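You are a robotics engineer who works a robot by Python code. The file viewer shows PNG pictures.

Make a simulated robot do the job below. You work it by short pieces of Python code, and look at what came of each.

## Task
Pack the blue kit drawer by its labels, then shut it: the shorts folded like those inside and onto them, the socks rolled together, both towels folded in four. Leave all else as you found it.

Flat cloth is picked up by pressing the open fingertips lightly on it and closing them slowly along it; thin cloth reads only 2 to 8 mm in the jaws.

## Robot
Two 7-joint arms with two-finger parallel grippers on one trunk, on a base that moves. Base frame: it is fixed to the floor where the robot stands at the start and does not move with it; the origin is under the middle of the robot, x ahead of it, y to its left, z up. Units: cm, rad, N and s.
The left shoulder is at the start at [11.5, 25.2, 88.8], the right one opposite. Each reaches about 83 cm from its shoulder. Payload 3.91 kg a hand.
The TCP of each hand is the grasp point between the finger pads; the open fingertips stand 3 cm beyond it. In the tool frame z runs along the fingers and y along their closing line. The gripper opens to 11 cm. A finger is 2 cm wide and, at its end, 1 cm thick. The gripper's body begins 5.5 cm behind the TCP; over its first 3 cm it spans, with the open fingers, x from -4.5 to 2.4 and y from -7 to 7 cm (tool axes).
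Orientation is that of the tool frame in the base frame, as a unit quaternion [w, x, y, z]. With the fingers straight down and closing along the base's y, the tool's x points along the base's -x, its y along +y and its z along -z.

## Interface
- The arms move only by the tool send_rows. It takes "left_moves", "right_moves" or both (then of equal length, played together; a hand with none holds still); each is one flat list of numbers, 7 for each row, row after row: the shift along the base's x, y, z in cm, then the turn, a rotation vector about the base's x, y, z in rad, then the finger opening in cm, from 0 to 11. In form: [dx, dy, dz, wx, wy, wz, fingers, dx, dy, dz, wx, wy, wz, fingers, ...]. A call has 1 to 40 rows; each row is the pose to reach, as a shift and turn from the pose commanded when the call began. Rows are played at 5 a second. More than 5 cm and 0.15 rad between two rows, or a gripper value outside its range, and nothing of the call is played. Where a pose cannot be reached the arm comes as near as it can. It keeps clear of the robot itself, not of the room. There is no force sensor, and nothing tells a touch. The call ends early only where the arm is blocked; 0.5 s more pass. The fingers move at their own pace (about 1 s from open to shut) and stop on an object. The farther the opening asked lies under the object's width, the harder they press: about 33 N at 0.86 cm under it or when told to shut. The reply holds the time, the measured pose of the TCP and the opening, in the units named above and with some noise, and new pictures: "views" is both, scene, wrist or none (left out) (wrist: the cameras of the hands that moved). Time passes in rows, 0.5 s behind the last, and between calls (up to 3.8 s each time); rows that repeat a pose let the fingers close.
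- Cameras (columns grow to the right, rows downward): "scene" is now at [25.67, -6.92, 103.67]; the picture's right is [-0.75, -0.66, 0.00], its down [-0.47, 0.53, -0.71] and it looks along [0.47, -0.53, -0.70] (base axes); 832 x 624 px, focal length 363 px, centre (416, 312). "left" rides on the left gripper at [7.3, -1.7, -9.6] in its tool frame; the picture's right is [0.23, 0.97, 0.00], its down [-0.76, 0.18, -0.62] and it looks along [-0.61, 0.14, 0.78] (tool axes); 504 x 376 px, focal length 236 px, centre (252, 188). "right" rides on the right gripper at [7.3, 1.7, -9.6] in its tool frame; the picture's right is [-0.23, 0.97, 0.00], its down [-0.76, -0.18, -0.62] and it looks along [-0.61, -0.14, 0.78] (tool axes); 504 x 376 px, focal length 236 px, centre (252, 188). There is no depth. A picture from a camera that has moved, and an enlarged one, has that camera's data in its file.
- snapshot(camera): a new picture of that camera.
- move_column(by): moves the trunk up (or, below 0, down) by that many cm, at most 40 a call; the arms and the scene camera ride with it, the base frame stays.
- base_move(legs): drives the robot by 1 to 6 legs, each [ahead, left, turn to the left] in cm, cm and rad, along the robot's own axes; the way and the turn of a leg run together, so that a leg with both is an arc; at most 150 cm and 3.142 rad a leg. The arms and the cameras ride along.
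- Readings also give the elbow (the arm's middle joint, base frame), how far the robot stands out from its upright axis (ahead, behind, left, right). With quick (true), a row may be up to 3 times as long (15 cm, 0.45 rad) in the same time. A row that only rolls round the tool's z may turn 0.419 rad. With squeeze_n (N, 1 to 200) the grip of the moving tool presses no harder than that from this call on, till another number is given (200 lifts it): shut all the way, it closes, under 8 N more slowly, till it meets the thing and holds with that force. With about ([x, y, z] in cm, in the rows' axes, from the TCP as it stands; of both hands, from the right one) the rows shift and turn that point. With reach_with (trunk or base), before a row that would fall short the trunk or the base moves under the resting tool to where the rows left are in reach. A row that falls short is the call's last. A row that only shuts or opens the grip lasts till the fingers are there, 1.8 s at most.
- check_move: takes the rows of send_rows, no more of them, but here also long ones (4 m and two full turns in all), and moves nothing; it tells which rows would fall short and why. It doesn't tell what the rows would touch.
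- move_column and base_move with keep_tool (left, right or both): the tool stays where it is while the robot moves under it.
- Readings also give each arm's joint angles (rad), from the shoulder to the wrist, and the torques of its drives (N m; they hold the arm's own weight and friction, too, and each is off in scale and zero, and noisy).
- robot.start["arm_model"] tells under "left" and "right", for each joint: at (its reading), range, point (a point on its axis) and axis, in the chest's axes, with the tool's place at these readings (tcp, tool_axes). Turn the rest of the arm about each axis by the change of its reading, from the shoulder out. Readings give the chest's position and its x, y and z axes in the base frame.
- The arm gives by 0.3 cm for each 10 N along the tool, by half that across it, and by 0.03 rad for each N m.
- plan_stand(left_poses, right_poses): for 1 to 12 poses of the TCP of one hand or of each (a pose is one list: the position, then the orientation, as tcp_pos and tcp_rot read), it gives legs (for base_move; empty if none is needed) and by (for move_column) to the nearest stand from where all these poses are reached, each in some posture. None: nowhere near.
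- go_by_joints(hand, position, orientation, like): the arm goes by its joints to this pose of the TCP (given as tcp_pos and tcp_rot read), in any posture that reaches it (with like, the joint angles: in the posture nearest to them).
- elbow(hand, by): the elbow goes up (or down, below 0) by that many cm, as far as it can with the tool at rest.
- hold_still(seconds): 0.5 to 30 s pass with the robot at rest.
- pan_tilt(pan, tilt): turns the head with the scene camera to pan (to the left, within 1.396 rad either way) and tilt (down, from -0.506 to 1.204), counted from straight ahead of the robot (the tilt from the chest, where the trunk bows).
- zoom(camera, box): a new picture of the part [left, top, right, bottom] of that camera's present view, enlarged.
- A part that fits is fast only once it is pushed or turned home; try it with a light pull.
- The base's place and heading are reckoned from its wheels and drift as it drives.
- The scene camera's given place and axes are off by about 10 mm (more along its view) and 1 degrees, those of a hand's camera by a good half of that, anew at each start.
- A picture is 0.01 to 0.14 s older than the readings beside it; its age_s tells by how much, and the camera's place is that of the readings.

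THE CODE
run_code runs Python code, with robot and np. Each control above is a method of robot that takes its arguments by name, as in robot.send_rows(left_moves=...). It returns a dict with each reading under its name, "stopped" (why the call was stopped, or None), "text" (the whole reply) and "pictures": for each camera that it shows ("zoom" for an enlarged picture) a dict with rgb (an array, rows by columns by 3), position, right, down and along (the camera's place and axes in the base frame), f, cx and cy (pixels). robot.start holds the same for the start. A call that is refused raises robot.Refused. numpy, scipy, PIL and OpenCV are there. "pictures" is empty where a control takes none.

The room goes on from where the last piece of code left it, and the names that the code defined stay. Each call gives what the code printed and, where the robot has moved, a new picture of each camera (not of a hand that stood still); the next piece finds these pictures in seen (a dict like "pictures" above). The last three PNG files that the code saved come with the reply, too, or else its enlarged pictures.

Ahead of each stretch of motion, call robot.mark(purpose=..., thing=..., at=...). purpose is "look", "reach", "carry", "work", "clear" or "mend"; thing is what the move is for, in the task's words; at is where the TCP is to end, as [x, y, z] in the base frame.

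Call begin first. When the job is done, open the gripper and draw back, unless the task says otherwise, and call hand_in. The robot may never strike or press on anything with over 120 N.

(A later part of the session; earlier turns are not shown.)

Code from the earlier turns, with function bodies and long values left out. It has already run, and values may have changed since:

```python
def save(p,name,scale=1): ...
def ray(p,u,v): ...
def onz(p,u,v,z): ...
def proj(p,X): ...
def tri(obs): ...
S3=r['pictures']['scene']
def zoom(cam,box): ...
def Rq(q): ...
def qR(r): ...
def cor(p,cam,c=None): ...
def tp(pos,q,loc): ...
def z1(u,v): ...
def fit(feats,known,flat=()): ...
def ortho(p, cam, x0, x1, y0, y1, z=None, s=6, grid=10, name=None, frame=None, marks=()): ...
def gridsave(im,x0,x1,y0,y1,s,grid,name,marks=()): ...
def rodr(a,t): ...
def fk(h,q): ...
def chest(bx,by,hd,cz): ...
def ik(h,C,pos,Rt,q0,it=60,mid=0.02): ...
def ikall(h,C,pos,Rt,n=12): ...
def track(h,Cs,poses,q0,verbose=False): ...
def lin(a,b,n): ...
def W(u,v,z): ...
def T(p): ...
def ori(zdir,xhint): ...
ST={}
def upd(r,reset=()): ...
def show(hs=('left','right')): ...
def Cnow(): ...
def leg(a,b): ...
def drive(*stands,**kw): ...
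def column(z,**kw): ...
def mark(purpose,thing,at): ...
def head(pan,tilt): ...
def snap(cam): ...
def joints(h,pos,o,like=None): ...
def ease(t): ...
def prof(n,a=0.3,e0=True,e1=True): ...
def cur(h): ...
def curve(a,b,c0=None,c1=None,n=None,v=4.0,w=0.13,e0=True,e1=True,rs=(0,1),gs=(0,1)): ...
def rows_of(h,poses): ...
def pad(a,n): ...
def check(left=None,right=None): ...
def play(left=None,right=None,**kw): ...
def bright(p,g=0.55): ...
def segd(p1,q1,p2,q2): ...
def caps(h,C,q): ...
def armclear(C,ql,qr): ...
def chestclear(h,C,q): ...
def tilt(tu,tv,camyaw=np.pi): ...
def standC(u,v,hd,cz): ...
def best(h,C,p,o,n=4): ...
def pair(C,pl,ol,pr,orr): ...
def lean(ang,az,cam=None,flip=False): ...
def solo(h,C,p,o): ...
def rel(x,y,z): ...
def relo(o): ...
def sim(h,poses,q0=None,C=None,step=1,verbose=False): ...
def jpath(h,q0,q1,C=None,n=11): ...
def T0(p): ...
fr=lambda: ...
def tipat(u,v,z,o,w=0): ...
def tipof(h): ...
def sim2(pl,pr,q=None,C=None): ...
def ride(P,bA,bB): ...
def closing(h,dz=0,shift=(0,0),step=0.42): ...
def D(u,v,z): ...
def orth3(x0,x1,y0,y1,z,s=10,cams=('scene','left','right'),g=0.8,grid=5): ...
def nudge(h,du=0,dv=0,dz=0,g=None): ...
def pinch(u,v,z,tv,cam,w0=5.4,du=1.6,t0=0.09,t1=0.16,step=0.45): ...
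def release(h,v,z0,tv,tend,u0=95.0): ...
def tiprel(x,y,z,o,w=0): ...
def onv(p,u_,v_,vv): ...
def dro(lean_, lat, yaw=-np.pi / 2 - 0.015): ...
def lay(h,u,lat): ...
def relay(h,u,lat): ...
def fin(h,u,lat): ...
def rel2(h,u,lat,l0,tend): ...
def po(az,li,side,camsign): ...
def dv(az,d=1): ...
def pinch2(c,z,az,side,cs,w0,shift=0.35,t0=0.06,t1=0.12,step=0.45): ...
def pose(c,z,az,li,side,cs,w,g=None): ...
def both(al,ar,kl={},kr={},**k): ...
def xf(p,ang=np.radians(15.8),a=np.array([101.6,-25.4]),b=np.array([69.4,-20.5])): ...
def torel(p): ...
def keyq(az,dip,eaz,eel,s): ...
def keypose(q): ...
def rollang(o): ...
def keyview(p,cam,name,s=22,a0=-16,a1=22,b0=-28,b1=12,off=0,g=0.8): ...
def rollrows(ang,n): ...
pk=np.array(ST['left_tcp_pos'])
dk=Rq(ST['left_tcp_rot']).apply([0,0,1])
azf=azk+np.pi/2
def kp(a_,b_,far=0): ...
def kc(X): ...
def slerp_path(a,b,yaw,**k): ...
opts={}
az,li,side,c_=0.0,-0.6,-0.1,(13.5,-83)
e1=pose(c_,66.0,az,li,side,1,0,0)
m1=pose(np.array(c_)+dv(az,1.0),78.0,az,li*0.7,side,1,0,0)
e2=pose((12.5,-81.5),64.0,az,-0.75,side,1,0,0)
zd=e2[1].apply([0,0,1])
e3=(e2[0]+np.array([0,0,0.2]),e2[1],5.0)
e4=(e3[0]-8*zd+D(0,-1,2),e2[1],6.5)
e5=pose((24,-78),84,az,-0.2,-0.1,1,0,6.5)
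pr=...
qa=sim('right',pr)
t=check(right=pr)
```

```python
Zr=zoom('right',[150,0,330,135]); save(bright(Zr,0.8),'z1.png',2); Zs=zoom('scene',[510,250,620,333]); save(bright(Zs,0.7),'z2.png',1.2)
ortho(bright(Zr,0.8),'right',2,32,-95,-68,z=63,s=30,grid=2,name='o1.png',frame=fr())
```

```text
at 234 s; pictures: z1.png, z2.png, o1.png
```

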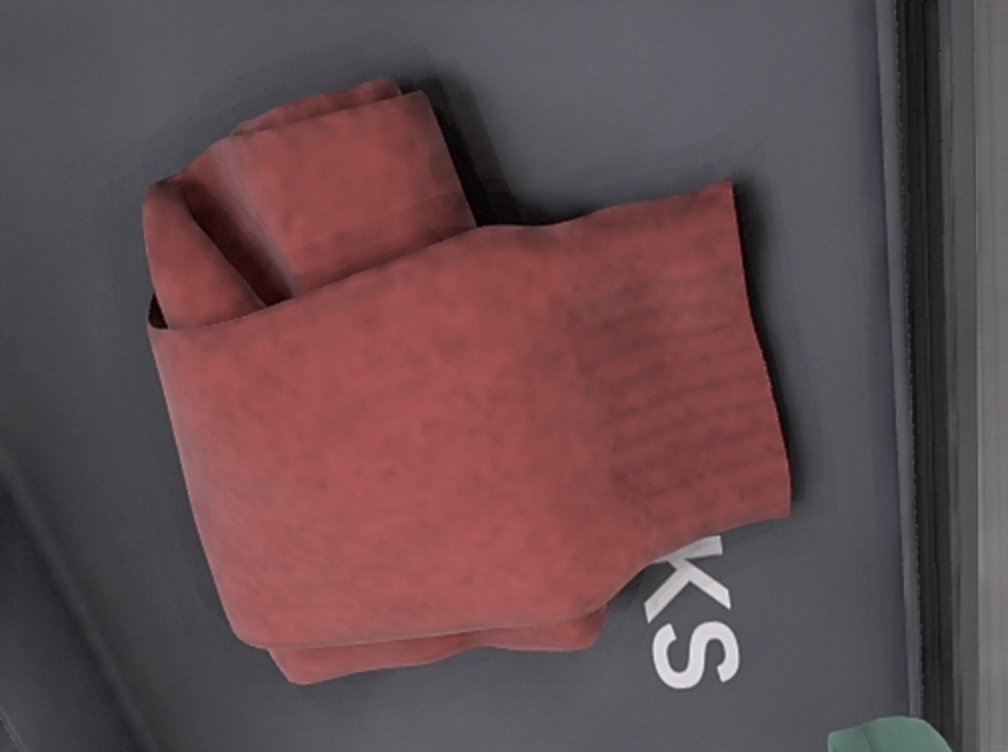

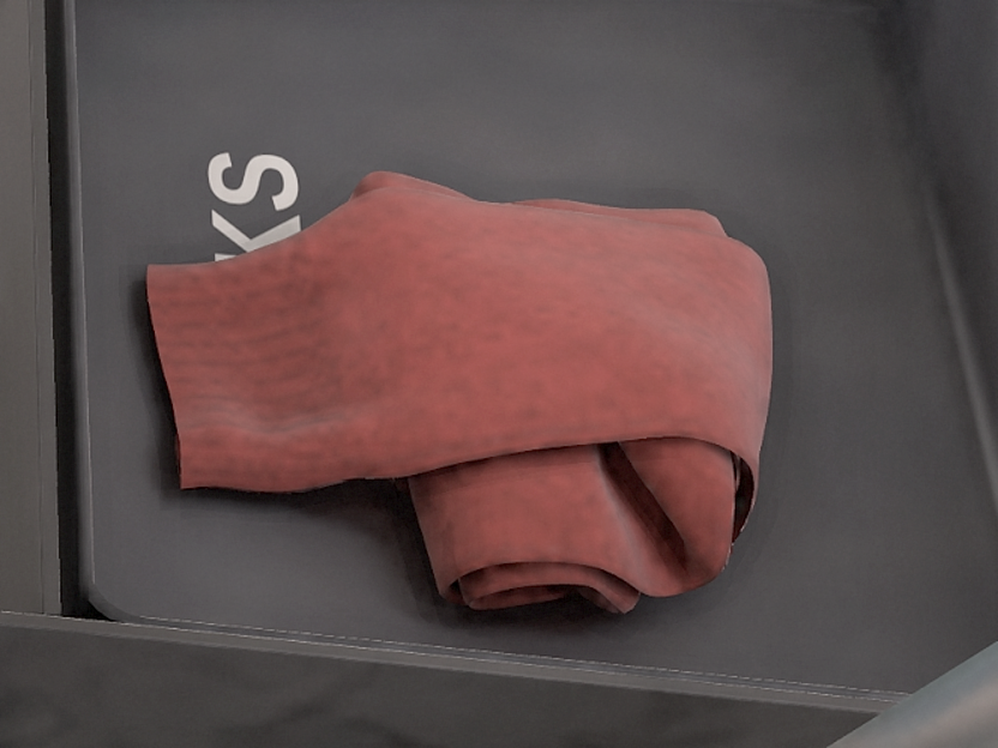

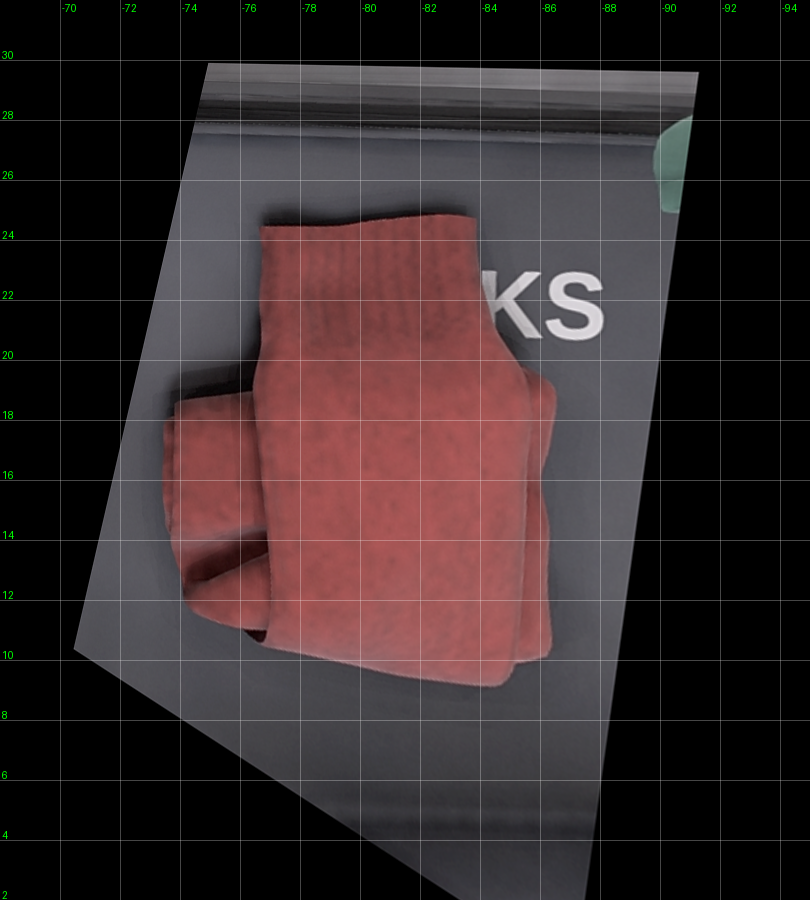

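```python
Hr=snap('right'); S17=snap('scene'); cr=cor(Hr,'right'); c17=cor(S17,'scene'); Zq=zoom('scene',[600,180,700,255]); save(bright(Zq),'z1.png'); Zp=zoom('right',[0,20,200,240]); save(bright(Zp),'z2.png',2)
for z in (72,74,76,77): print(z,T(onz(cr,0,65,z)),T(onz(cr,130,213,z)),T(onz(c17,637,207,z)),T(onz(c17,659,268,z)))
for z in (61,64,66): print(z,T(onz(cr,165,166,z)),T(onz(cr,85,30,z)),T(onz(c17,618,235,z)))
cs_=cor(Zs,'scene'); czr=cor(Zr,'right')
for a_,b_ in (((147,265),(790,515)),((182,488),(731,180)),((757,470),(150,322)),((762,258),(238,640))):
    X,e=tri([(cs_,a_[0]/1.2,a_[1]/1.2),(czr,b_[0]/2,b_[1]/2)]); print(T(X),e)
```

```text
72 [ -5.12 -71.38  72.  ] [ -6.62 -97.52  72.  ] [   1.73 -100.3    72.  ] [  1.66 -81.16  72.  ]
74 [ -2.17 -71.25  74.  ] [ -3.53 -95.08  74.  ] [  3.23 -97.61  74.  ] [  3.17 -79.16  74.  ]
76 [  0.79 -71.13  76.  ] [ -0.44 -92.65  76.  ] [  4.74 -94.92  76.  ] [  4.67 -77.17  76.  ]
77 [  2.27 -71.06  77.  ] [  1.1  -91.43  77.  ] [  5.49 -93.57  77.  ] [  5.43 -76.17  77.  ]
61 [ -3.29 -95.77  61.  ] [ -1.97 -71.24  61.  ] [   0.85 -103.01   61.  ]
64 [ -0.47 -93.47  64.  ] [  0.73 -71.13  64.  ] [  2.77 -99.52  64.  ]
66 [  1.41 -91.93  66.  ] [  2.53 -71.05  66.  ] [  4.05 -97.19  66.  ]
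[ 24.94 -84.86  61.06] [array([14.1,  5. ]), array([8.8, 1.6])]
[ 24.69 -77.05  61.78] [array([13.5,  3.4]), array([9.3, 0.5])]
[ 12.68 -75.96  66.02] [array([13.1, -3.7]), array([ 7.1, -3.7])]
[ 10.95 -83.58  65.1 ] [array([15.9, -6.6]), array([ 7.4, -4.8])]
at 234 s; pictures: z1.png, z2.png
```

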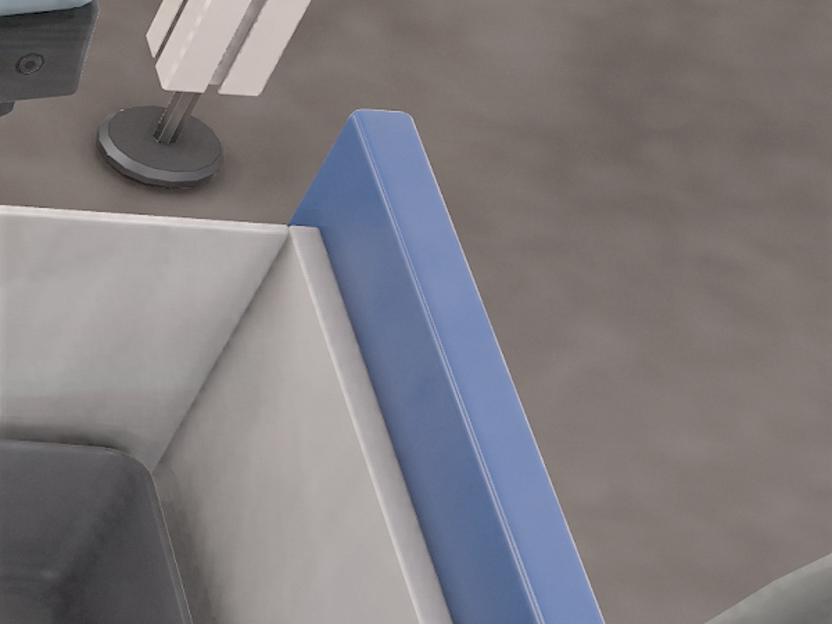

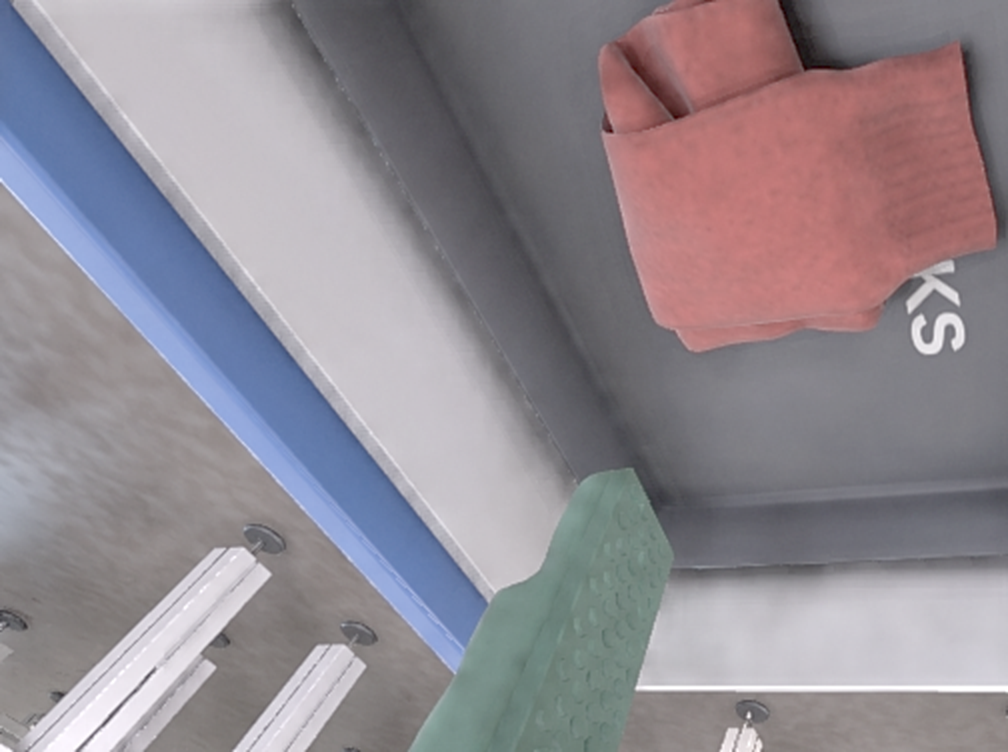

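```python
import inspect
p=snap('scene'); save(p,'s.png',1)
p=snap('right'); save(p,'r.png',2)
```

```text
at 234 s; pictures: s.png, r.png
```

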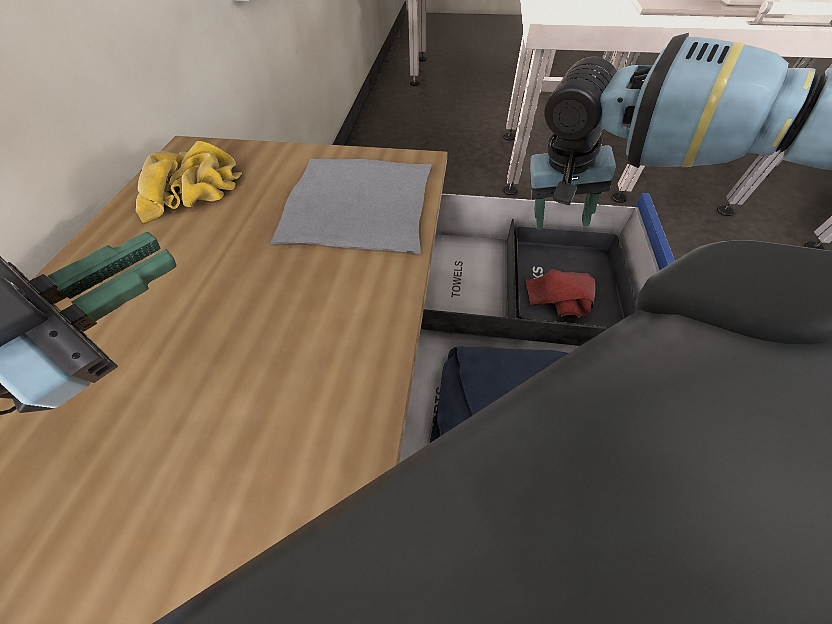

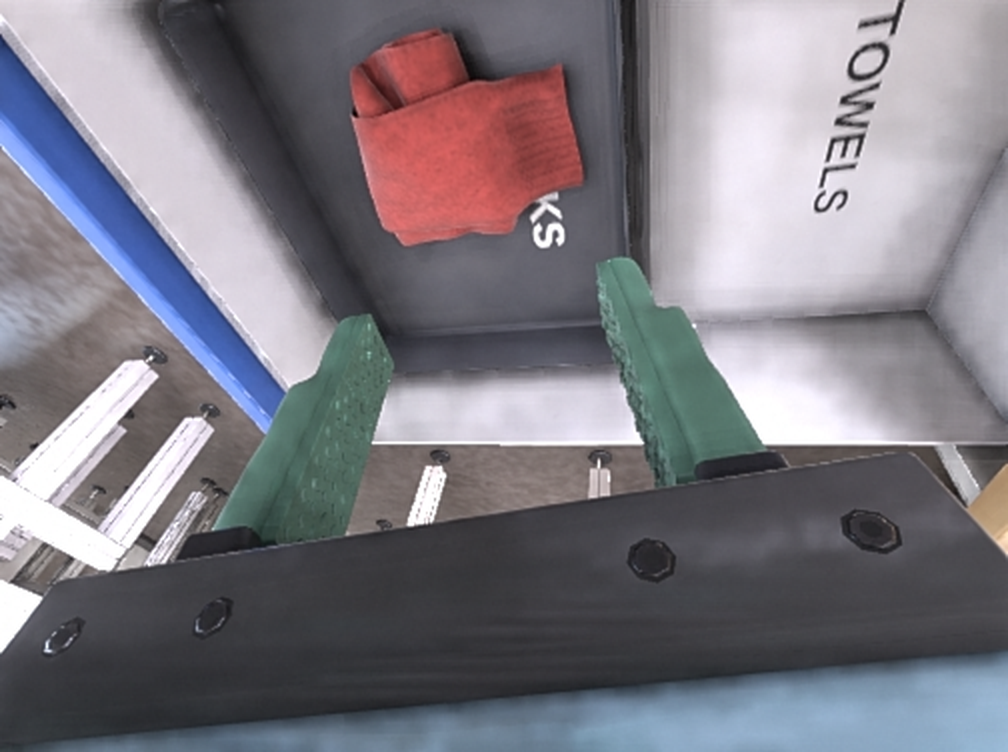

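```python
z1=zoom('scene',[505,245,625,335]); save(z1,'z1.png',1)
z2=zoom('right',[160,0,320,130]); save(z2,'z2.png',1)
show()
print(ST.keys() if hasattr(ST,'keys') else type(ST))
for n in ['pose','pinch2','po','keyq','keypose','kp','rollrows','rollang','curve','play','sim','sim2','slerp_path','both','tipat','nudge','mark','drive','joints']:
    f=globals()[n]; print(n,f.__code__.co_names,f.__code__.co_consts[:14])
```

```text
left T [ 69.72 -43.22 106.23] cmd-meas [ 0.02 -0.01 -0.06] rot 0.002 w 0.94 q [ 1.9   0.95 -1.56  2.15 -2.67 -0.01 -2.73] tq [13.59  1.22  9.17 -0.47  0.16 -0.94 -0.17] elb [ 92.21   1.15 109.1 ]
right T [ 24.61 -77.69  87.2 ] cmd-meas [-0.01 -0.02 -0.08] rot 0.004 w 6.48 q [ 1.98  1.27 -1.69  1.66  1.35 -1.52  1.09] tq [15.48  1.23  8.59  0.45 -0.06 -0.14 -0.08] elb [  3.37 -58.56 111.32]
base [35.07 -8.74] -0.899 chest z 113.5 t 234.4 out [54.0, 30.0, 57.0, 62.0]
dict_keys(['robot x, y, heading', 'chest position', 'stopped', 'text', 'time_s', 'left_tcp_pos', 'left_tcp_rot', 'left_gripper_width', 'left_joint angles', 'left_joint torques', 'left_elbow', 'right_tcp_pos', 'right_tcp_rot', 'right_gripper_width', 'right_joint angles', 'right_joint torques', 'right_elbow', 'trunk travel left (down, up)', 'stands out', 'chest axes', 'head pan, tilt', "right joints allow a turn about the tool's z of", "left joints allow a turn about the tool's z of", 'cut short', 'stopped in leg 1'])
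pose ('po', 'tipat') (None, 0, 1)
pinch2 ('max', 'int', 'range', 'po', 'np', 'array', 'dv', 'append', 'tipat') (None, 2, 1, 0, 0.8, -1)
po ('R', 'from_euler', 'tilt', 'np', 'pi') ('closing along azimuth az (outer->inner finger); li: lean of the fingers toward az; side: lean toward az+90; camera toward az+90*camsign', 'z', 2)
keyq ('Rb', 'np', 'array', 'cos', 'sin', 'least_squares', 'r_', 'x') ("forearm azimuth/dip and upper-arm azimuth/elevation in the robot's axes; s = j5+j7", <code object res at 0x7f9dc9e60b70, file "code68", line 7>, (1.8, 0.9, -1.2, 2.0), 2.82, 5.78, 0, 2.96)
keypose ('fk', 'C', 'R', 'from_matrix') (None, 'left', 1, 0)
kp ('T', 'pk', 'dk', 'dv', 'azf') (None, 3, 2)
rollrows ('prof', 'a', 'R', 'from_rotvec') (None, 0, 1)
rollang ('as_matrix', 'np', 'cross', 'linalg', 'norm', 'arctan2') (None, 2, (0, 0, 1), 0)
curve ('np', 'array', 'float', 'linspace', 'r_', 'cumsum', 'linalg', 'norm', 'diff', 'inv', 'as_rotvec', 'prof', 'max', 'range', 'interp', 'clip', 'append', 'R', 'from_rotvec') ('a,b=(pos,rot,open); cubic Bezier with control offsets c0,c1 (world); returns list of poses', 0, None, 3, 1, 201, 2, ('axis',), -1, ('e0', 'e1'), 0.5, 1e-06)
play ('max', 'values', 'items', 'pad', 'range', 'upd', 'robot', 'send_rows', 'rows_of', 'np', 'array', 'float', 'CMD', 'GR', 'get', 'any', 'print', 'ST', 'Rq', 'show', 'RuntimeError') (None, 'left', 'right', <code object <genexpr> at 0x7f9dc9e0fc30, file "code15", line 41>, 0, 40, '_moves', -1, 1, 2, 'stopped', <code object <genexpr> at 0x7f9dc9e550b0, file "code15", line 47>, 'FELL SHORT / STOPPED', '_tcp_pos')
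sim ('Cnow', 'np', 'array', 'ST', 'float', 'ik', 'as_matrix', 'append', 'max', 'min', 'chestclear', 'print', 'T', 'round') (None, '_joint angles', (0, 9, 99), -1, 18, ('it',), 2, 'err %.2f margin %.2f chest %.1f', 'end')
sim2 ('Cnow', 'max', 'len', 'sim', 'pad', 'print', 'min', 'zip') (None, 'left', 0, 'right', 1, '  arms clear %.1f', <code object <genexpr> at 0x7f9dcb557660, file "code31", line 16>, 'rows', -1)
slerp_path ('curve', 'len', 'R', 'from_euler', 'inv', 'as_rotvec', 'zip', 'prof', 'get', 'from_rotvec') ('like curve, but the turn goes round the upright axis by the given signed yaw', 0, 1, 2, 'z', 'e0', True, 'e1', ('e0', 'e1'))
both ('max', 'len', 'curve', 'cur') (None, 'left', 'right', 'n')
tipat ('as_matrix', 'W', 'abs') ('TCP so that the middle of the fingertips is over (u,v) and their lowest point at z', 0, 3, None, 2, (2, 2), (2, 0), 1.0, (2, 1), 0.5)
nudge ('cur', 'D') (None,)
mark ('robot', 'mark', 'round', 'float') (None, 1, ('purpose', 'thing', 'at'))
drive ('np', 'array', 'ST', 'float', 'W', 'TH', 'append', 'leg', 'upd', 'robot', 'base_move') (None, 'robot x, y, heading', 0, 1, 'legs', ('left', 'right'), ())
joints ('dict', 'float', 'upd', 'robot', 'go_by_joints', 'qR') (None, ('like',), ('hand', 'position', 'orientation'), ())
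at 234 s; pictures: z1.png, z2.png
```

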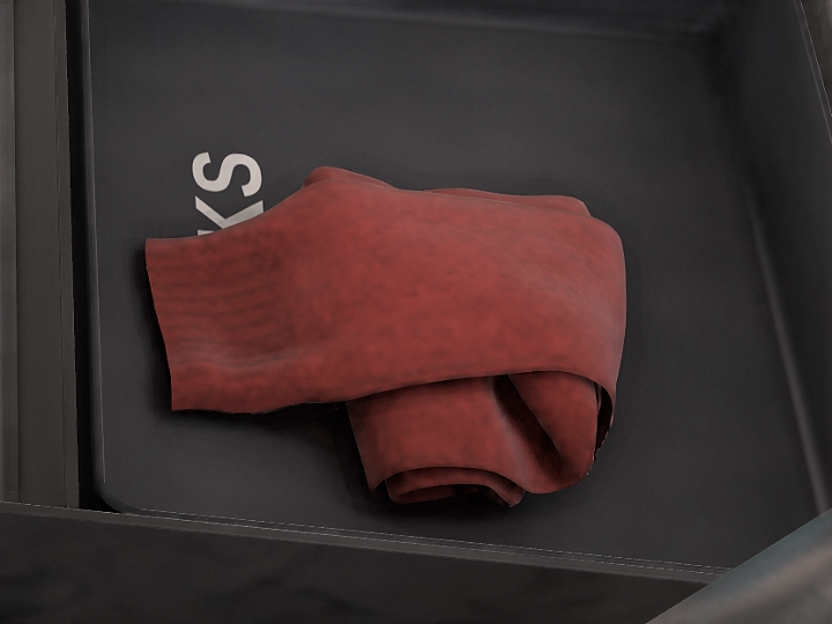

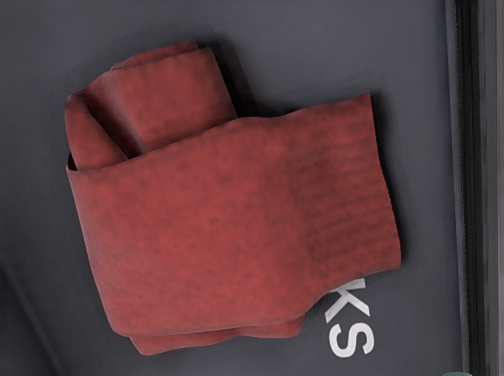

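```python
import os,glob
print(os.getcwd(), sorted(glob.glob('*'))[:80])
pics=[(k,v) for k,v in globals().items() if isinstance(v,dict) and 'rgb' in v]
for k,v in pics: print(k,v['rgb'].shape,np.round(T(v['position']),1),round(float(v['f'])))
save(robot.start['pictures']['scene'],'st.png',1)
```

```text
/workdir/runs/start0 ['k1.png', 'now.json', 'o1.png', 'o2.png', 'o3.png', 'pics', 'printed.txt', 'r.png', 's.png', 's1.png', 's10.png', 's2.png', 's3.png', 's4.png', 's5.png', 's6.png', 's7.png', 'z1.png', 'z2.png', 'z3.png']
p (376, 504, 3) [ 28.1 -69.5  95.6] 236
S1 (624, 832, 3) [ 30.   -2.4 107. ] 363
S2 (624, 832, 3) [ 27.8   5.  107. ] 363
S3 (624, 832, 3) [ 17.   -1.4 135.9] 363
S4 (624, 832, 3) [ 15.   -6.7 136.4] 363
S0 (624, 832, 3) [ 25.   -9.  103.7] 363
Z4a (624, 832, 3) [ 15.   -6.7 136.4] 2516
Z4b (624, 832, 3) [ 15.   -6.7 136.4] 1258
Z4c (624, 832, 3) [ 15.   -6.7 136.4] 1887
Zl (376, 504, 3) [ 35.5  -7.4 124. ] 395
Zr (376, 504, 3) [ 28.1 -69.5  95.6] 658
z1 (624, 832, 3) [ 43.6 -25.8 127.6] 2516
c3 (624, 832, 3) [ 17.1  -1.7 135.6] 363
c4 (624, 832, 3) [ 14.9  -7.  136. ] 363
S5 (624, 832, 3) [ 11.  -32.1 124.5] 363
c5 (624, 832, 3) [ 10.8 -32.2 124.2] 363
Za (624, 832, 3) [ 11.  -32.  124.7] 1618
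Hr (376, 504, 3) [ 28.1 -69.5  95.6] 236
ca (624, 832, 3) [ 10.7 -32.2 124.3] 1618
cr (376, 504, 3) [ 28.3 -70.   94.6] 236
S6 (624, 832, 3) [ 11.  -32.  124.8] 363
Zb (624, 832, 3) [ 11.  -32.  124.8] 839
Zc (624, 832, 3) [ 11.  -32.  124.8] 1161
Hl (376, 504, 3) [ 76.8 -35.9  99.5] 236
c6 (624, 832, 3) [ 10.7 -32.2 124.4] 363
cb (624, 832, 3) [ 10.7 -32.2 124.4] 839
cl (376, 504, 3) [ 76.5 -35.8  99.6] 236
S7 (624, 832, 3) [ 11.  -32.1 124.7] 363
Zd (624, 832, 3) [ 11.  -32.1 124.7] 575
Hl7 (376, 504, 3) [ 23.6 -41.2 113.8] 236
Zl7 (376, 504, 3) [ 23.6 -41.2 113.8] 298
cd (624, 832, 3) [ 10.7 -32.3 124.4] 575
S8 (624, 832, 3) [ 11.  -32.1 124.7] 363
Ze (624, 832, 3) [ 11.  -32.1 124.7] 968
Zf (624, 832, 3) [ 11.  -32.1 124.7] 1471
Zg (376, 504, 3) [ 23.6 -41.2 113.8] 522
S9 (624, 832, 3) [ 11.  -32.  124.7] 363
Hl9 (376, 504, 3) [ 26.  -31.8 110.2] 236
Hr9 (376, 504, 3) [ 14.3 -57.9 106.6] 236
c9 (624, 832, 3) [ 10.7 -32.2 124.4] 363
S10 (624, 832, 3) [ 56.7   3.9 123.4] 363
c10 (624, 832, 3) [ 56.8   3.6 123.1] 363
S11 (624, 832, 3) [ 58.2  17.7 123.4] 363
S12 (624, 832, 3) [ 21.1 -19.6 133.2] 363
c12 (624, 832, 3) [ 20.8 -19.6 132.8] 363
S13 (624, 832, 3) [ 20.7 -25.4 116.1] 363
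c13 (624, 832, 3) [ 20.4 -25.5 115.7] 363
c13s (624, 832, 3) [ 20.4 -25.5 131.4] 363
Z1 (376, 504, 3) [ 10.  -56.   87.8] 456
Z2 (376, 504, 3) [ 30.6 -59.7  88.4] 456
S14 (624, 832, 3) [ 20.7 -25.4 116.1] 363
c14 (624, 832, 3) [ 20.4 -25.5 115.7] 363
S15 (624, 832, 3) [ 47.6 -24.1 127.5] 363
Z (624, 832, 3) [ 47.6 -24.1 127.6] 686
S16 (624, 832, 3) [ 43.6 -25.8 127.6] 363
Zs (624, 832, 3) [ 43.6 -25.8 127.6] 2729
S17 (624, 832, 3) [ 43.6 -25.8 127.6] 363
c17 (624, 832, 3) [ 43.3 -25.9 127.3] 363
Zq (624, 832, 3) [ 43.6 -25.8 127.6] 3020
Zp (376, 504, 3) [ 28.1 -69.5  95.6] 404
cs_ (624, 832, 3) [ 43.3 -25.9 127.3] 2729
czr (376, 504, 3) [ 28.3 -70.   94.6] 658
z2 (376, 504, 3) [ 28.1 -69.5  95.6] 683
at 234 s; pictures: st.png
```

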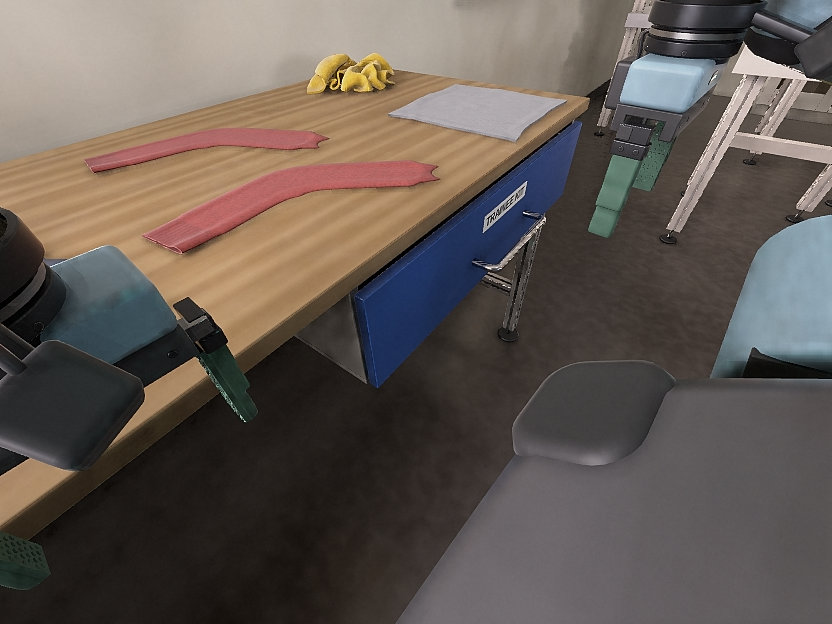

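```python
ortho(S3,'scene',45,120,-110,-5,80.2,8,5,'o1.png',frame=fr())
save(Zs,'z1.png',1); save(Zq,'z2.png',1)
```

```text
at 234 s; pictures: o1.png, z1.png, z2.png
```

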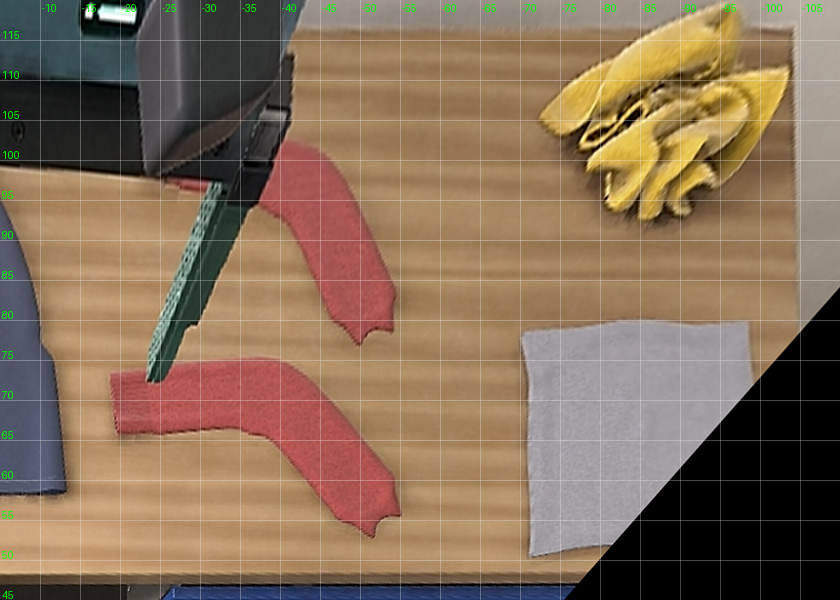

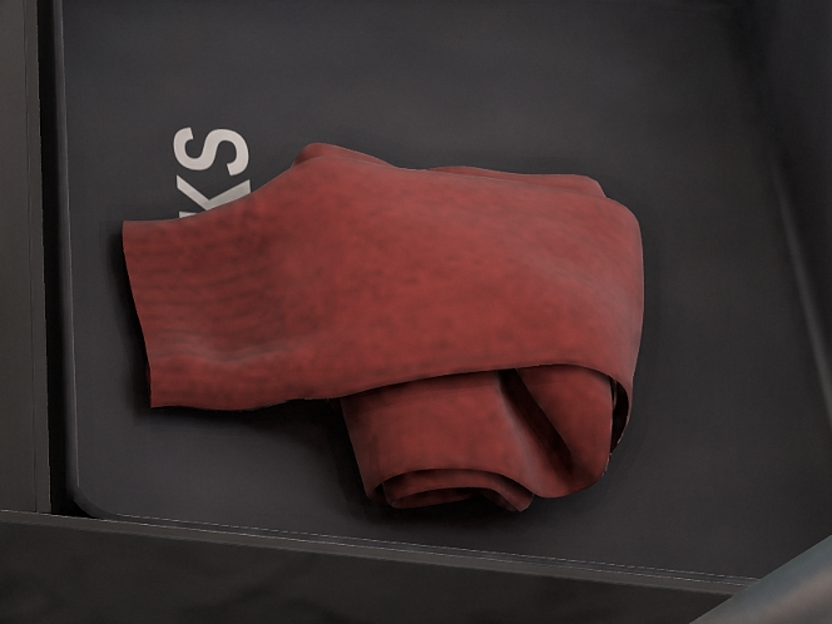

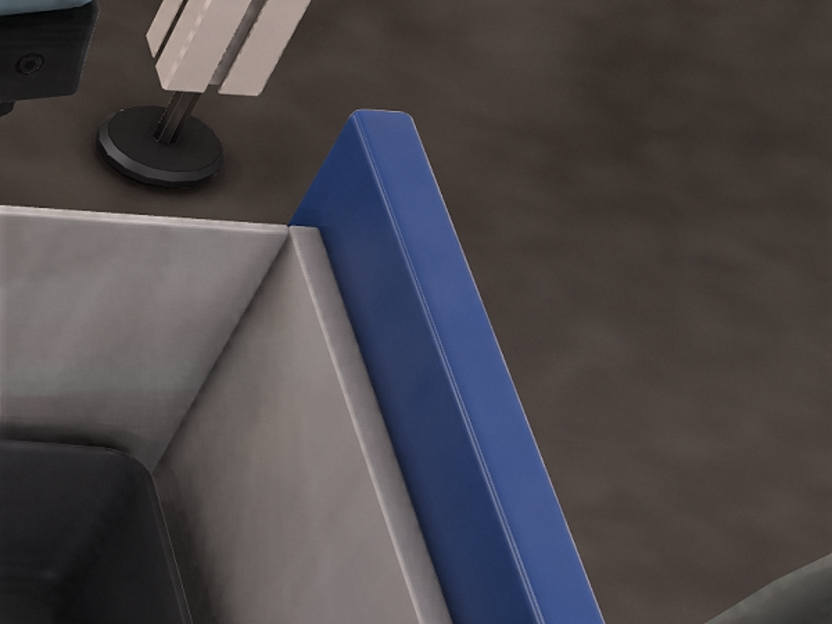

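```python
g0=pose((12,-80.5),62.7,0,-0.05,-0.1,1,5.6)
a=cur('right')
P=curve(a,g0,D(-6,-1,-4),D(0,0,8),v=3.5)
Pp=pinch2((12,-80.5),62.7,0,-0.1,1,5.6,shift=0.1,t0=-0.05,t1=-0.03)
for p_ in P[-3:]+Pp: print(T(p_[0]).round(2),round(p_[2],2))
print(check(right=P+Pp))
print('pk',T(pk),dk,azf)
orth3(0,32,-100,-65,64.3,s=18,cams=('scene','right'),g=0.7,grid=2)
```

```text
[ 12.48 -80.12  69.22] 5.72
[ 12.2  -80.19  67.18] 5.64
[ 12.15 -80.2   65.95] 5.6
[ 12.19 -80.2   65.93] 5.13
[ 12.23 -80.2   65.91] 4.67
[ 12.27 -80.2   65.9 ] 4.2
[ 12.32 -80.2   65.88] 3.73
[ 12.36 -80.2   65.87] 3.27
[ 12.4  -80.2   65.86] 2.8
[ 12.44 -80.2   65.85] 2.33
[ 12.48 -80.2   65.84] 1.87
[ 12.52 -80.2   65.82] 1.4
[ 12.57 -80.2   65.82] 0.93
[ 12.61 -80.2   65.81] 0.47
[ 12.65 -80.2   65.81] 0.0
[ 12.65 -80.2   65.81] 0.0
every row is in reach
pk [ 69.71 -43.24 106.24] [-0.44 -0.9  -0.05] -0.5326888551384288
at 234 s; pictures: scene, o1.png, o2.png
```

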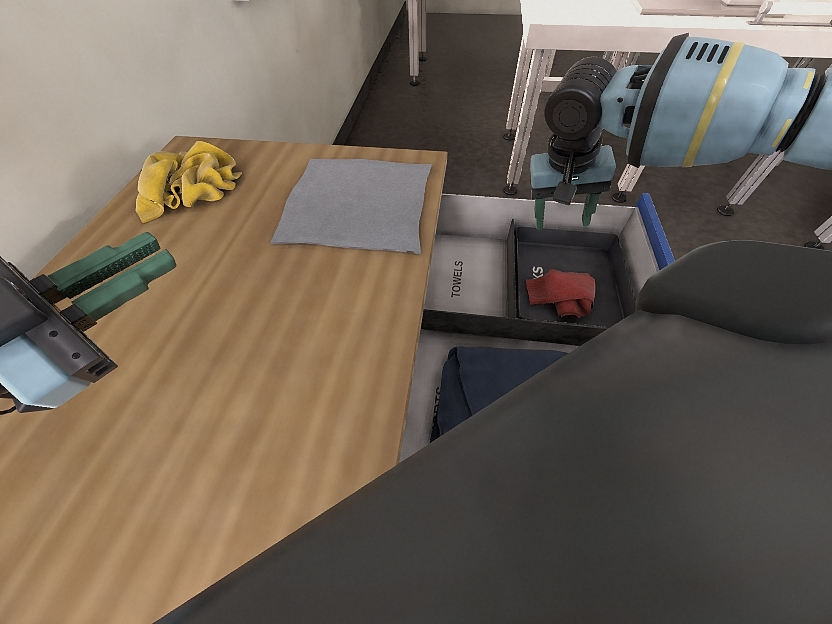

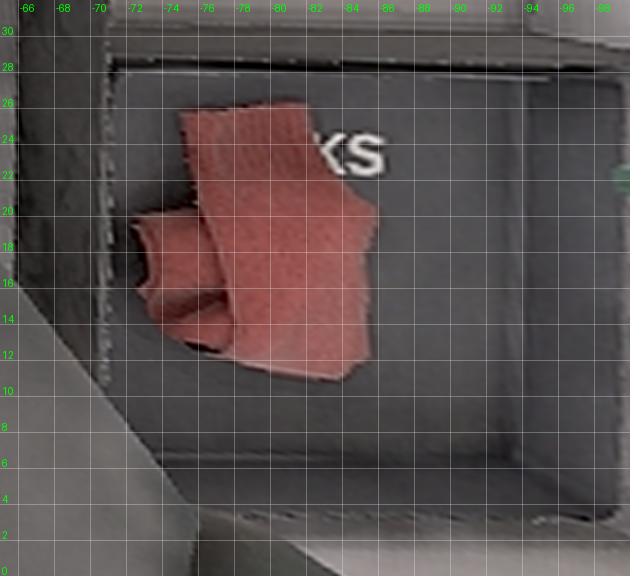

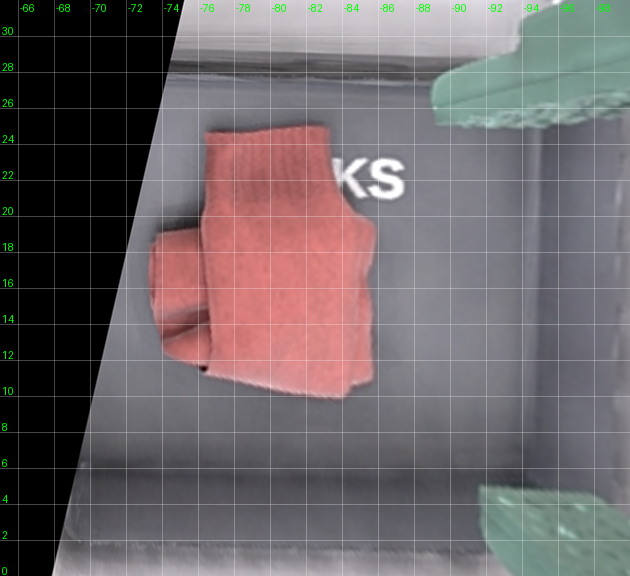

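```python
Pp=pinch2((12,-80.7),62.7,0,-0.1,1,5.6,shift=0.03,t0=-0.05,t1=-0.03)
g0=pose((12,-80.7),62.7,0,-0.05,-0.1,1,5.6)
P=curve(cur('right'),g0,D(-6,-1,-4),D(0,0,8),v=3.5)
mark('mend','socks',Pp[-1][0])
play(right=P+Pp)
show(('right',))
z1=zoom('scene',[505,225,655,337]); save(z1,'z1.png',1)
```

```text
right T [ 12.44 -80.54  66.6 ] cmd-meas [-0.2   0.12 -0.79] rot 0.014 w 0.83 q [ 1.55  1.25 -1.81  1.17  1.62 -0.77  0.64] tq [ 4.8   7.84  0.57 -0.27 -0.14 -0.34 -0.04] elb [  2.75 -57.4  105.42]
base [35.07 -8.74] -0.899 chest z 113.42 t 239.0 out [52.0, 30.0, 57.0, 68.0]
at 239 s; pictures: scene, right, z1.png
```

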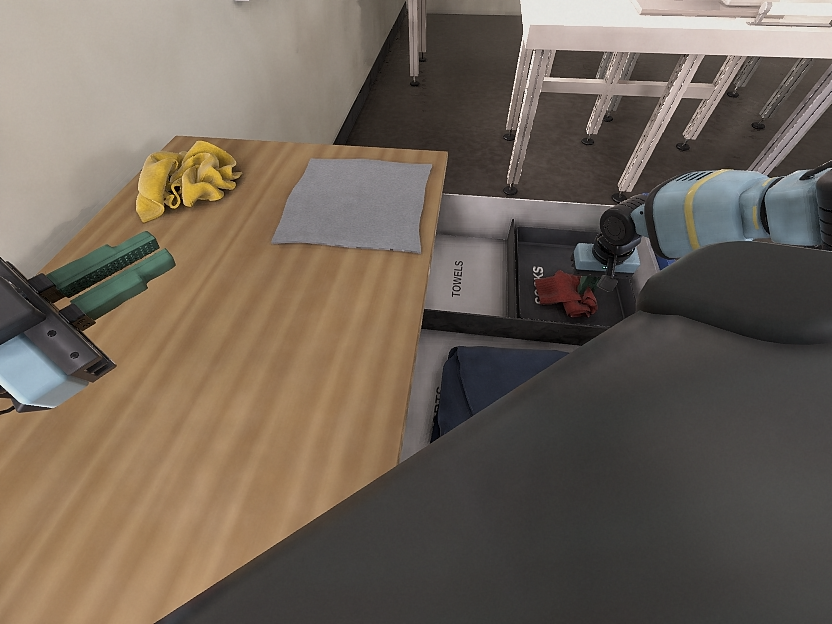

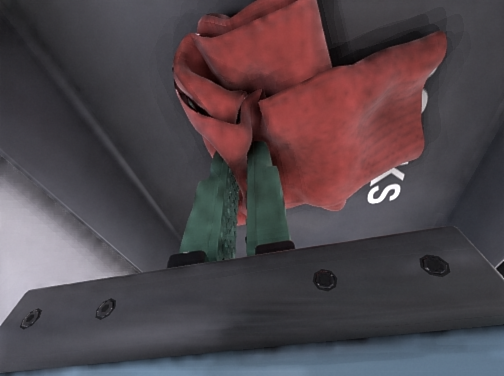

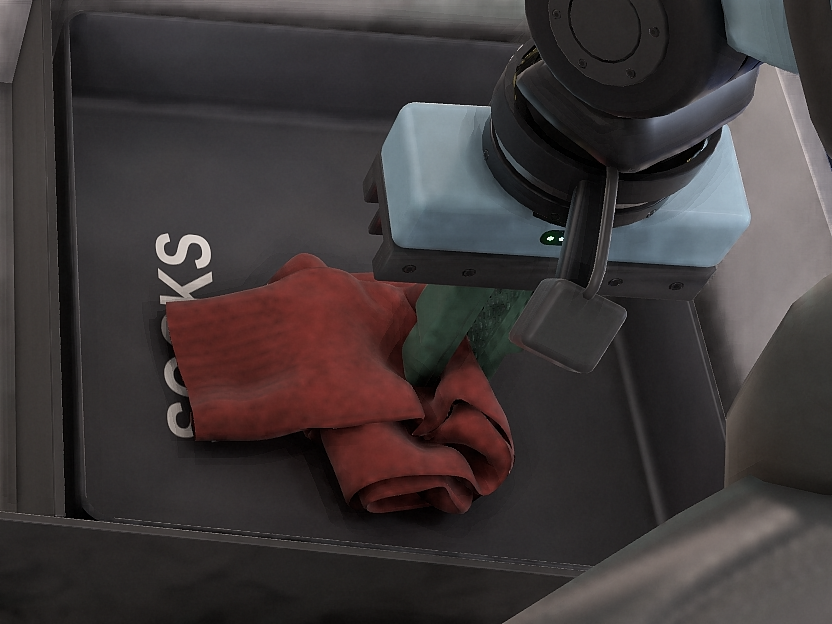

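```python
a=cur('right')
g1=pose((20,-79),93,0,-0.05,-0.1,1,0,0)
P=curve(a,g1,D(0,0,10),D(-2,0,-8),v=2.5)
print(check(right=P))
mark('mend','socks',P[-1][0])
play(right=P)
show(('right',))
z1=zoom('scene',[480,100,720,280]); save(z1,'z1.png',1)
```

```text
every row is in reach
right T [ 20.18 -78.75  96.12] cmd-meas [-0.04  0.05 -0.01] rot 0.004 w 0.71 q [ 2.13  1.44 -1.59  1.67  1.48 -1.61  0.9 ] tq [12.8  -1.49  8.91  0.31 -0.11 -0.1  -0.07] elb [ -1.1  -55.58 113.  ]
base [35.07 -8.74] -0.899 chest z 113.44 t 242.9 out [52.0, 30.0, 57.0, 64.0]
at 243 s; pictures: scene, right, z1.png
```

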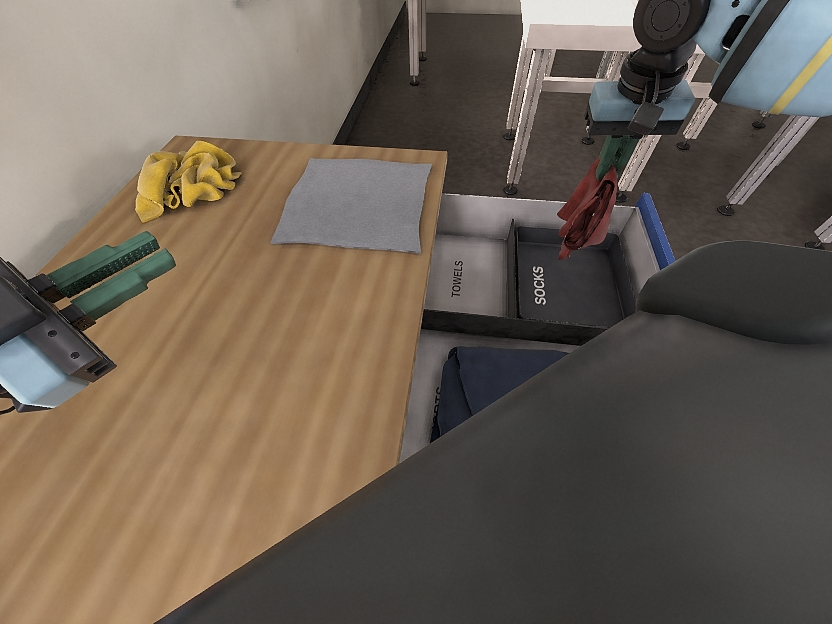

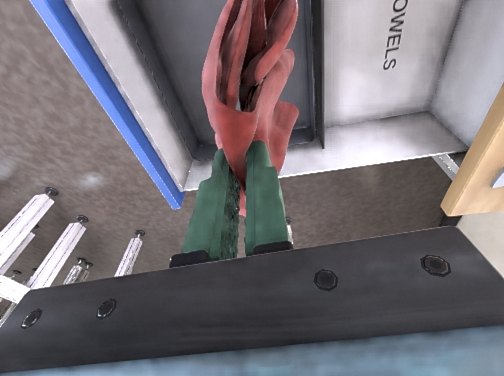

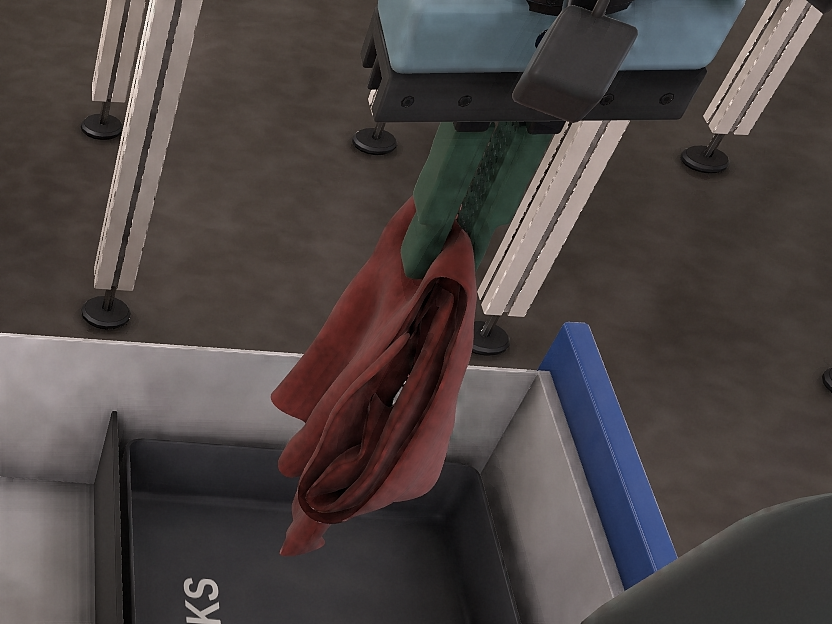

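```python
C=Cnow()
print(kp(0,0,0),kp(1,0,0),kp(0,1,0),kp(0,0,1))
ql=np.array(ST['left_joint angles'])
o0=keypose(ql)[1]; q2=ql.copy(); q2[6]+=0.1; print('rot about z for +0.1 j7',(o0.inv()*keypose(q2)[1]).as_rotvec().round(3))
for post in [(-1.2,0,0.85,-0.2),(-1.2,0.05,0.87,-0.1),(-1.2,0.25,0.83,0.15),(-1.2,0.05,0.85,-0.35),(-1.2,0.05,0.85,-0.5),(-1.2,0.15,0.85,-0.4),(-1.2,0.15,0.85,0.0)]:
    q=keyq(*post,-4.83); p_,o_=keypose(q)[:2]
    print(post,np.round(q,2),T(p_).round(1),'roll %.2f'%rollang(o_), o_.apply([0,0,1]).round(2),'cam',(o_.apply([1,0,0])).round(2))
for zt in (108,112,116,120,124):
    for li in (0,0.4,0.8,1.1):
        c=kp(1,0,0)[:2]
        g=pose(c,zt,azf,li,-0.1,1,0,0)
        r=ikall('right',C,g[0],g[1].as_matrix(),n=8)
        print(zt,li,[np.round(x[0] if isinstance(x,tuple) else x,2).tolist() if not np.isscalar(x) else x for x in (r[:1] if len(r) else [])], r[0] if len(r) and zt==108 and li==0 else '')
```

```text
(array([ 68.19, -45.82]), np.float64(106.10382381021408)) (array([ 67.68, -46.68]), np.float64(106.05843174695211)) (array([ 68.19, -45.82]), np.float64(107.10382381021408)) (array([ 69.05, -46.33]), np.float64(106.10382381021408))
rot about z for +0.1 j7 [-0.  -0.  -0.1]
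(-1.2, 0, 0.85, -0.2) [ 1.74  0.91 -1.44  2.13 -2.36  0.   -2.47] [ 69.1 -43.9 105.2] roll -0.11 [-0.43 -0.9  -0.  ] cam [-0.1   0.05 -0.99]
(-1.2, 0.05, 0.87, -0.1) [ 1.9   0.95 -1.56  2.15 -2.36  0.   -2.47] [ 69.7 -43.2 106.3] roll -0.02 [-0.43 -0.9  -0.05] cam [ 0.    0.06 -1.  ]
(-1.2, 0.25, 0.83, 0.15) [ 2.33  0.9  -1.98  2.14 -2.36  0.   -2.47] [ 70.2 -43.3 105.3] roll 0.16 [-0.42 -0.87 -0.25] cam [ 0.25  0.15 -0.96]
(-1.2, 0.05, 0.85, -0.35) [ 1.53  0.87 -1.41  2.09 -2.36  0.   -2.47] [ 67.6 -43.7  97.4] roll -0.29 [-0.43 -0.9  -0.05] cam [-0.24  0.17 -0.96]
(-1.2, 0.05, 0.85, -0.5) [ 1.34  0.8  -1.35  2.05 -2.36  0.   -2.47] [ 65.4 -43.4  92.4] roll -0.45 [-0.43 -0.9  -0.05] cam [-0.37  0.23 -0.9 ]
(-1.2, 0.15, 0.85, -0.4) [ 1.48  0.85 -1.49  2.03 -2.36  0.   -2.47] [ 67.3 -43.   90.6] roll -0.38 [-0.43 -0.89 -0.15] cam [-0.28  0.29 -0.92]
(-1.2, 0.15, 0.85, 0.0) [ 2.08  0.93 -1.76  2.13 -2.36  0.   -2.47] [ 70.1 -43.5 104.8] roll 0.04 [-0.43 -0.89 -0.15] cam [ 0.1   0.12 -0.99]
Traceback (most recent call last):
  File "code104", line 11, in <module>
    g=pose(c,zt,azf,li,-0.1,1,0,0)
  File "code63", line 13, in pose
    o=po(az,li,side,cs); return (tipat(c[0],c[1],z,o,w),o,w if g is None else g)
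                                 ~~~~~^^^^^^^^^^^^^^^^^
  File "code31", line 5, in tipat
    M=o.as_matrix(); p=W(u,v,0)-3*M[:,2]; p[2]=z-3*M[2,2]+abs(M[2,0])*1.0+abs(M[2,1])*(w/2+0.5); return p
                       ~^^^^^^^
  File "code13", line 3, in W
    def W(u,v,z): return np.array([OFF[0]+u*np.cos(TH)-v*np.sin(TH),OFF[1]+u*np.sin(TH)+v*np.cos(TH),z])
                         ~~~~~~~~^^^^^^^^^^^^^^^^^^^^^^^^^^^^^^^^^^^^^^^^^^^^^^^^^^^^^^^^^^^^^^^^^^^^^^^
ValueError: setting an array element with a sequence. The requested array has an inhomogeneous shape after 1 dimensions. The detected shape was (3,) + inhomogeneous part.
at 243 s; pictures: none, as the robot has not moved
```

```python
show()
c=kp(-2,0,0)[0]
g=pose(c,112,azf,0.4,-0.1,1,0,0)
r=ikall('right',C,g[0],g[1].as_matrix(),n=8); print(r)
a=cur('right')
for zt in (112,116,120,125):
    for li in (0,0.4,0.8,1.1):
        g=pose(c,zt,azf,li,-0.1,1,0,0)
        P=curve(a,g,D(4,2,10),D(-12,-8,0),v=3)
        print(zt,li,end=' '); sim('right',P)
```

```text
left T [ 69.71 -43.23 106.23] cmd-meas [ 0.03  0.   -0.06] rot 0.002 w 0.94 q [ 1.9   0.95 -1.56  2.15 -2.67 -0.01 -2.73] tq [13.36  0.92  9.07 -0.25  0.15 -0.86 -0.22] elb [ 92.21   1.15 109.1 ]
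right T [ 20.18 -78.75  96.12] cmd-meas [-0.04  0.05 -0.01] rot 0.004 w 0.71 q [ 2.13  1.44 -1.59  1.67  1.48 -1.61  0.9 ] tq [12.8  -1.49  8.91  0.31 -0.11 -0.1  -0.07] elb [ -1.1  -55.58 113.  ]
base [35.07 -8.74] -0.899 chest z 113.44 t 242.9 out [52.0, 30.0, 57.0, 64.0]
[(np.float64(0.2991985664865928), array([ 2.54,  0.14, -1.52,  1.62,  1.65, -1.59,  2.7 ]), array([ 40.81, -50.35, 128.26])), (np.float64(0.2991797477541347), array([ 2.54,  0.14, -1.52,  1.62,  1.65, -1.59,  2.7 ]), array([ 40.81, -50.35, 128.26])), (np.float64(0.2954207040772485), array([ 2.43,  0.13, -1.39,  1.62,  1.55, -1.7 ,  2.71]), array([ 42.08, -51.13, 125.28]))]
112 0 right err 0.00 margin 0.20 chest 14.1 end [ 2.6  -0.03 -1.67  1.18  2.05 -1.75  2.41]
112 0.4 right err 0.00 margin 0.26 chest 15.3 end [ 2.54  0.14 -1.52  1.62  1.66 -1.58  2.7 ]
112 0.8 right err 0.00 margin 0.15 chest 11.3 end [ 2.21  0.18 -1.23  1.97  1.03 -1.8   2.85]
112 1.1 right err 0.00 margin 0.04 chest 5.5 end [ 1.82  0.09 -1.05  2.17  0.41 -1.97  2.62]
116 0 right err 0.00 margin 0.18 chest 14.1 end [ 2.65 -0.07 -1.65  1.07  2.08 -1.82  2.35]
116 0.4 right err 0.00 margin 0.24 chest 16.1 end [ 2.61  0.13 -1.49  1.54  1.71 -1.63  2.64]
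116 0.8 right err 0.00 margin 0.16 chest 13.0 end [ 2.35  0.19 -1.24  1.91  1.16 -1.75  2.84]
116 1.1 right err 0.00 margin 0.08 chest 8.0 end [ 2.02  0.12 -1.07  2.12  0.6  -1.93  2.72]
120 0 right err 0.00 margin 0.10 chest 14.0 end [ 2.71 -0.12 -1.65  0.92  2.11 -1.9   2.28]
120 0.4 right err 0.00 margin 0.22 chest 16.2 end [ 2.66  0.1  -1.45  1.43  1.76 -1.68  2.57]
120 0.8 right err 0.00 margin 0.20 chest 14.4 end [ 2.46  0.19 -1.25  1.82  1.26 -1.71  2.8 ]
120 1.1 right err 0.00 margin 0.12 chest 10.3 end [ 2.17  0.15 -1.07  2.06  0.75 -1.88  2.76]
125 0 right err 0.65 margin 0.00 chest 13.7 end [ 2.79 -0.22 -1.68  0.64  2.15 -2.01  2.13]
125 0.4 right err 0.00 margin 0.19 chest 16.2 end [ 2.73  0.06 -1.42  1.27  1.79 -1.76  2.48]
125 0.8 right err 0.00 margin 0.27 chest 15.9 end [ 2.57  0.18 -1.24  1.7   1.35 -1.71  2.72]
125 1.1 right err 0.00 margin 0.18 chest 12.8 end [ 2.33  0.16 -1.07  1.95  0.9  -1.83  2.76]
at 243 s; pictures: none, as the robot has not moved
```

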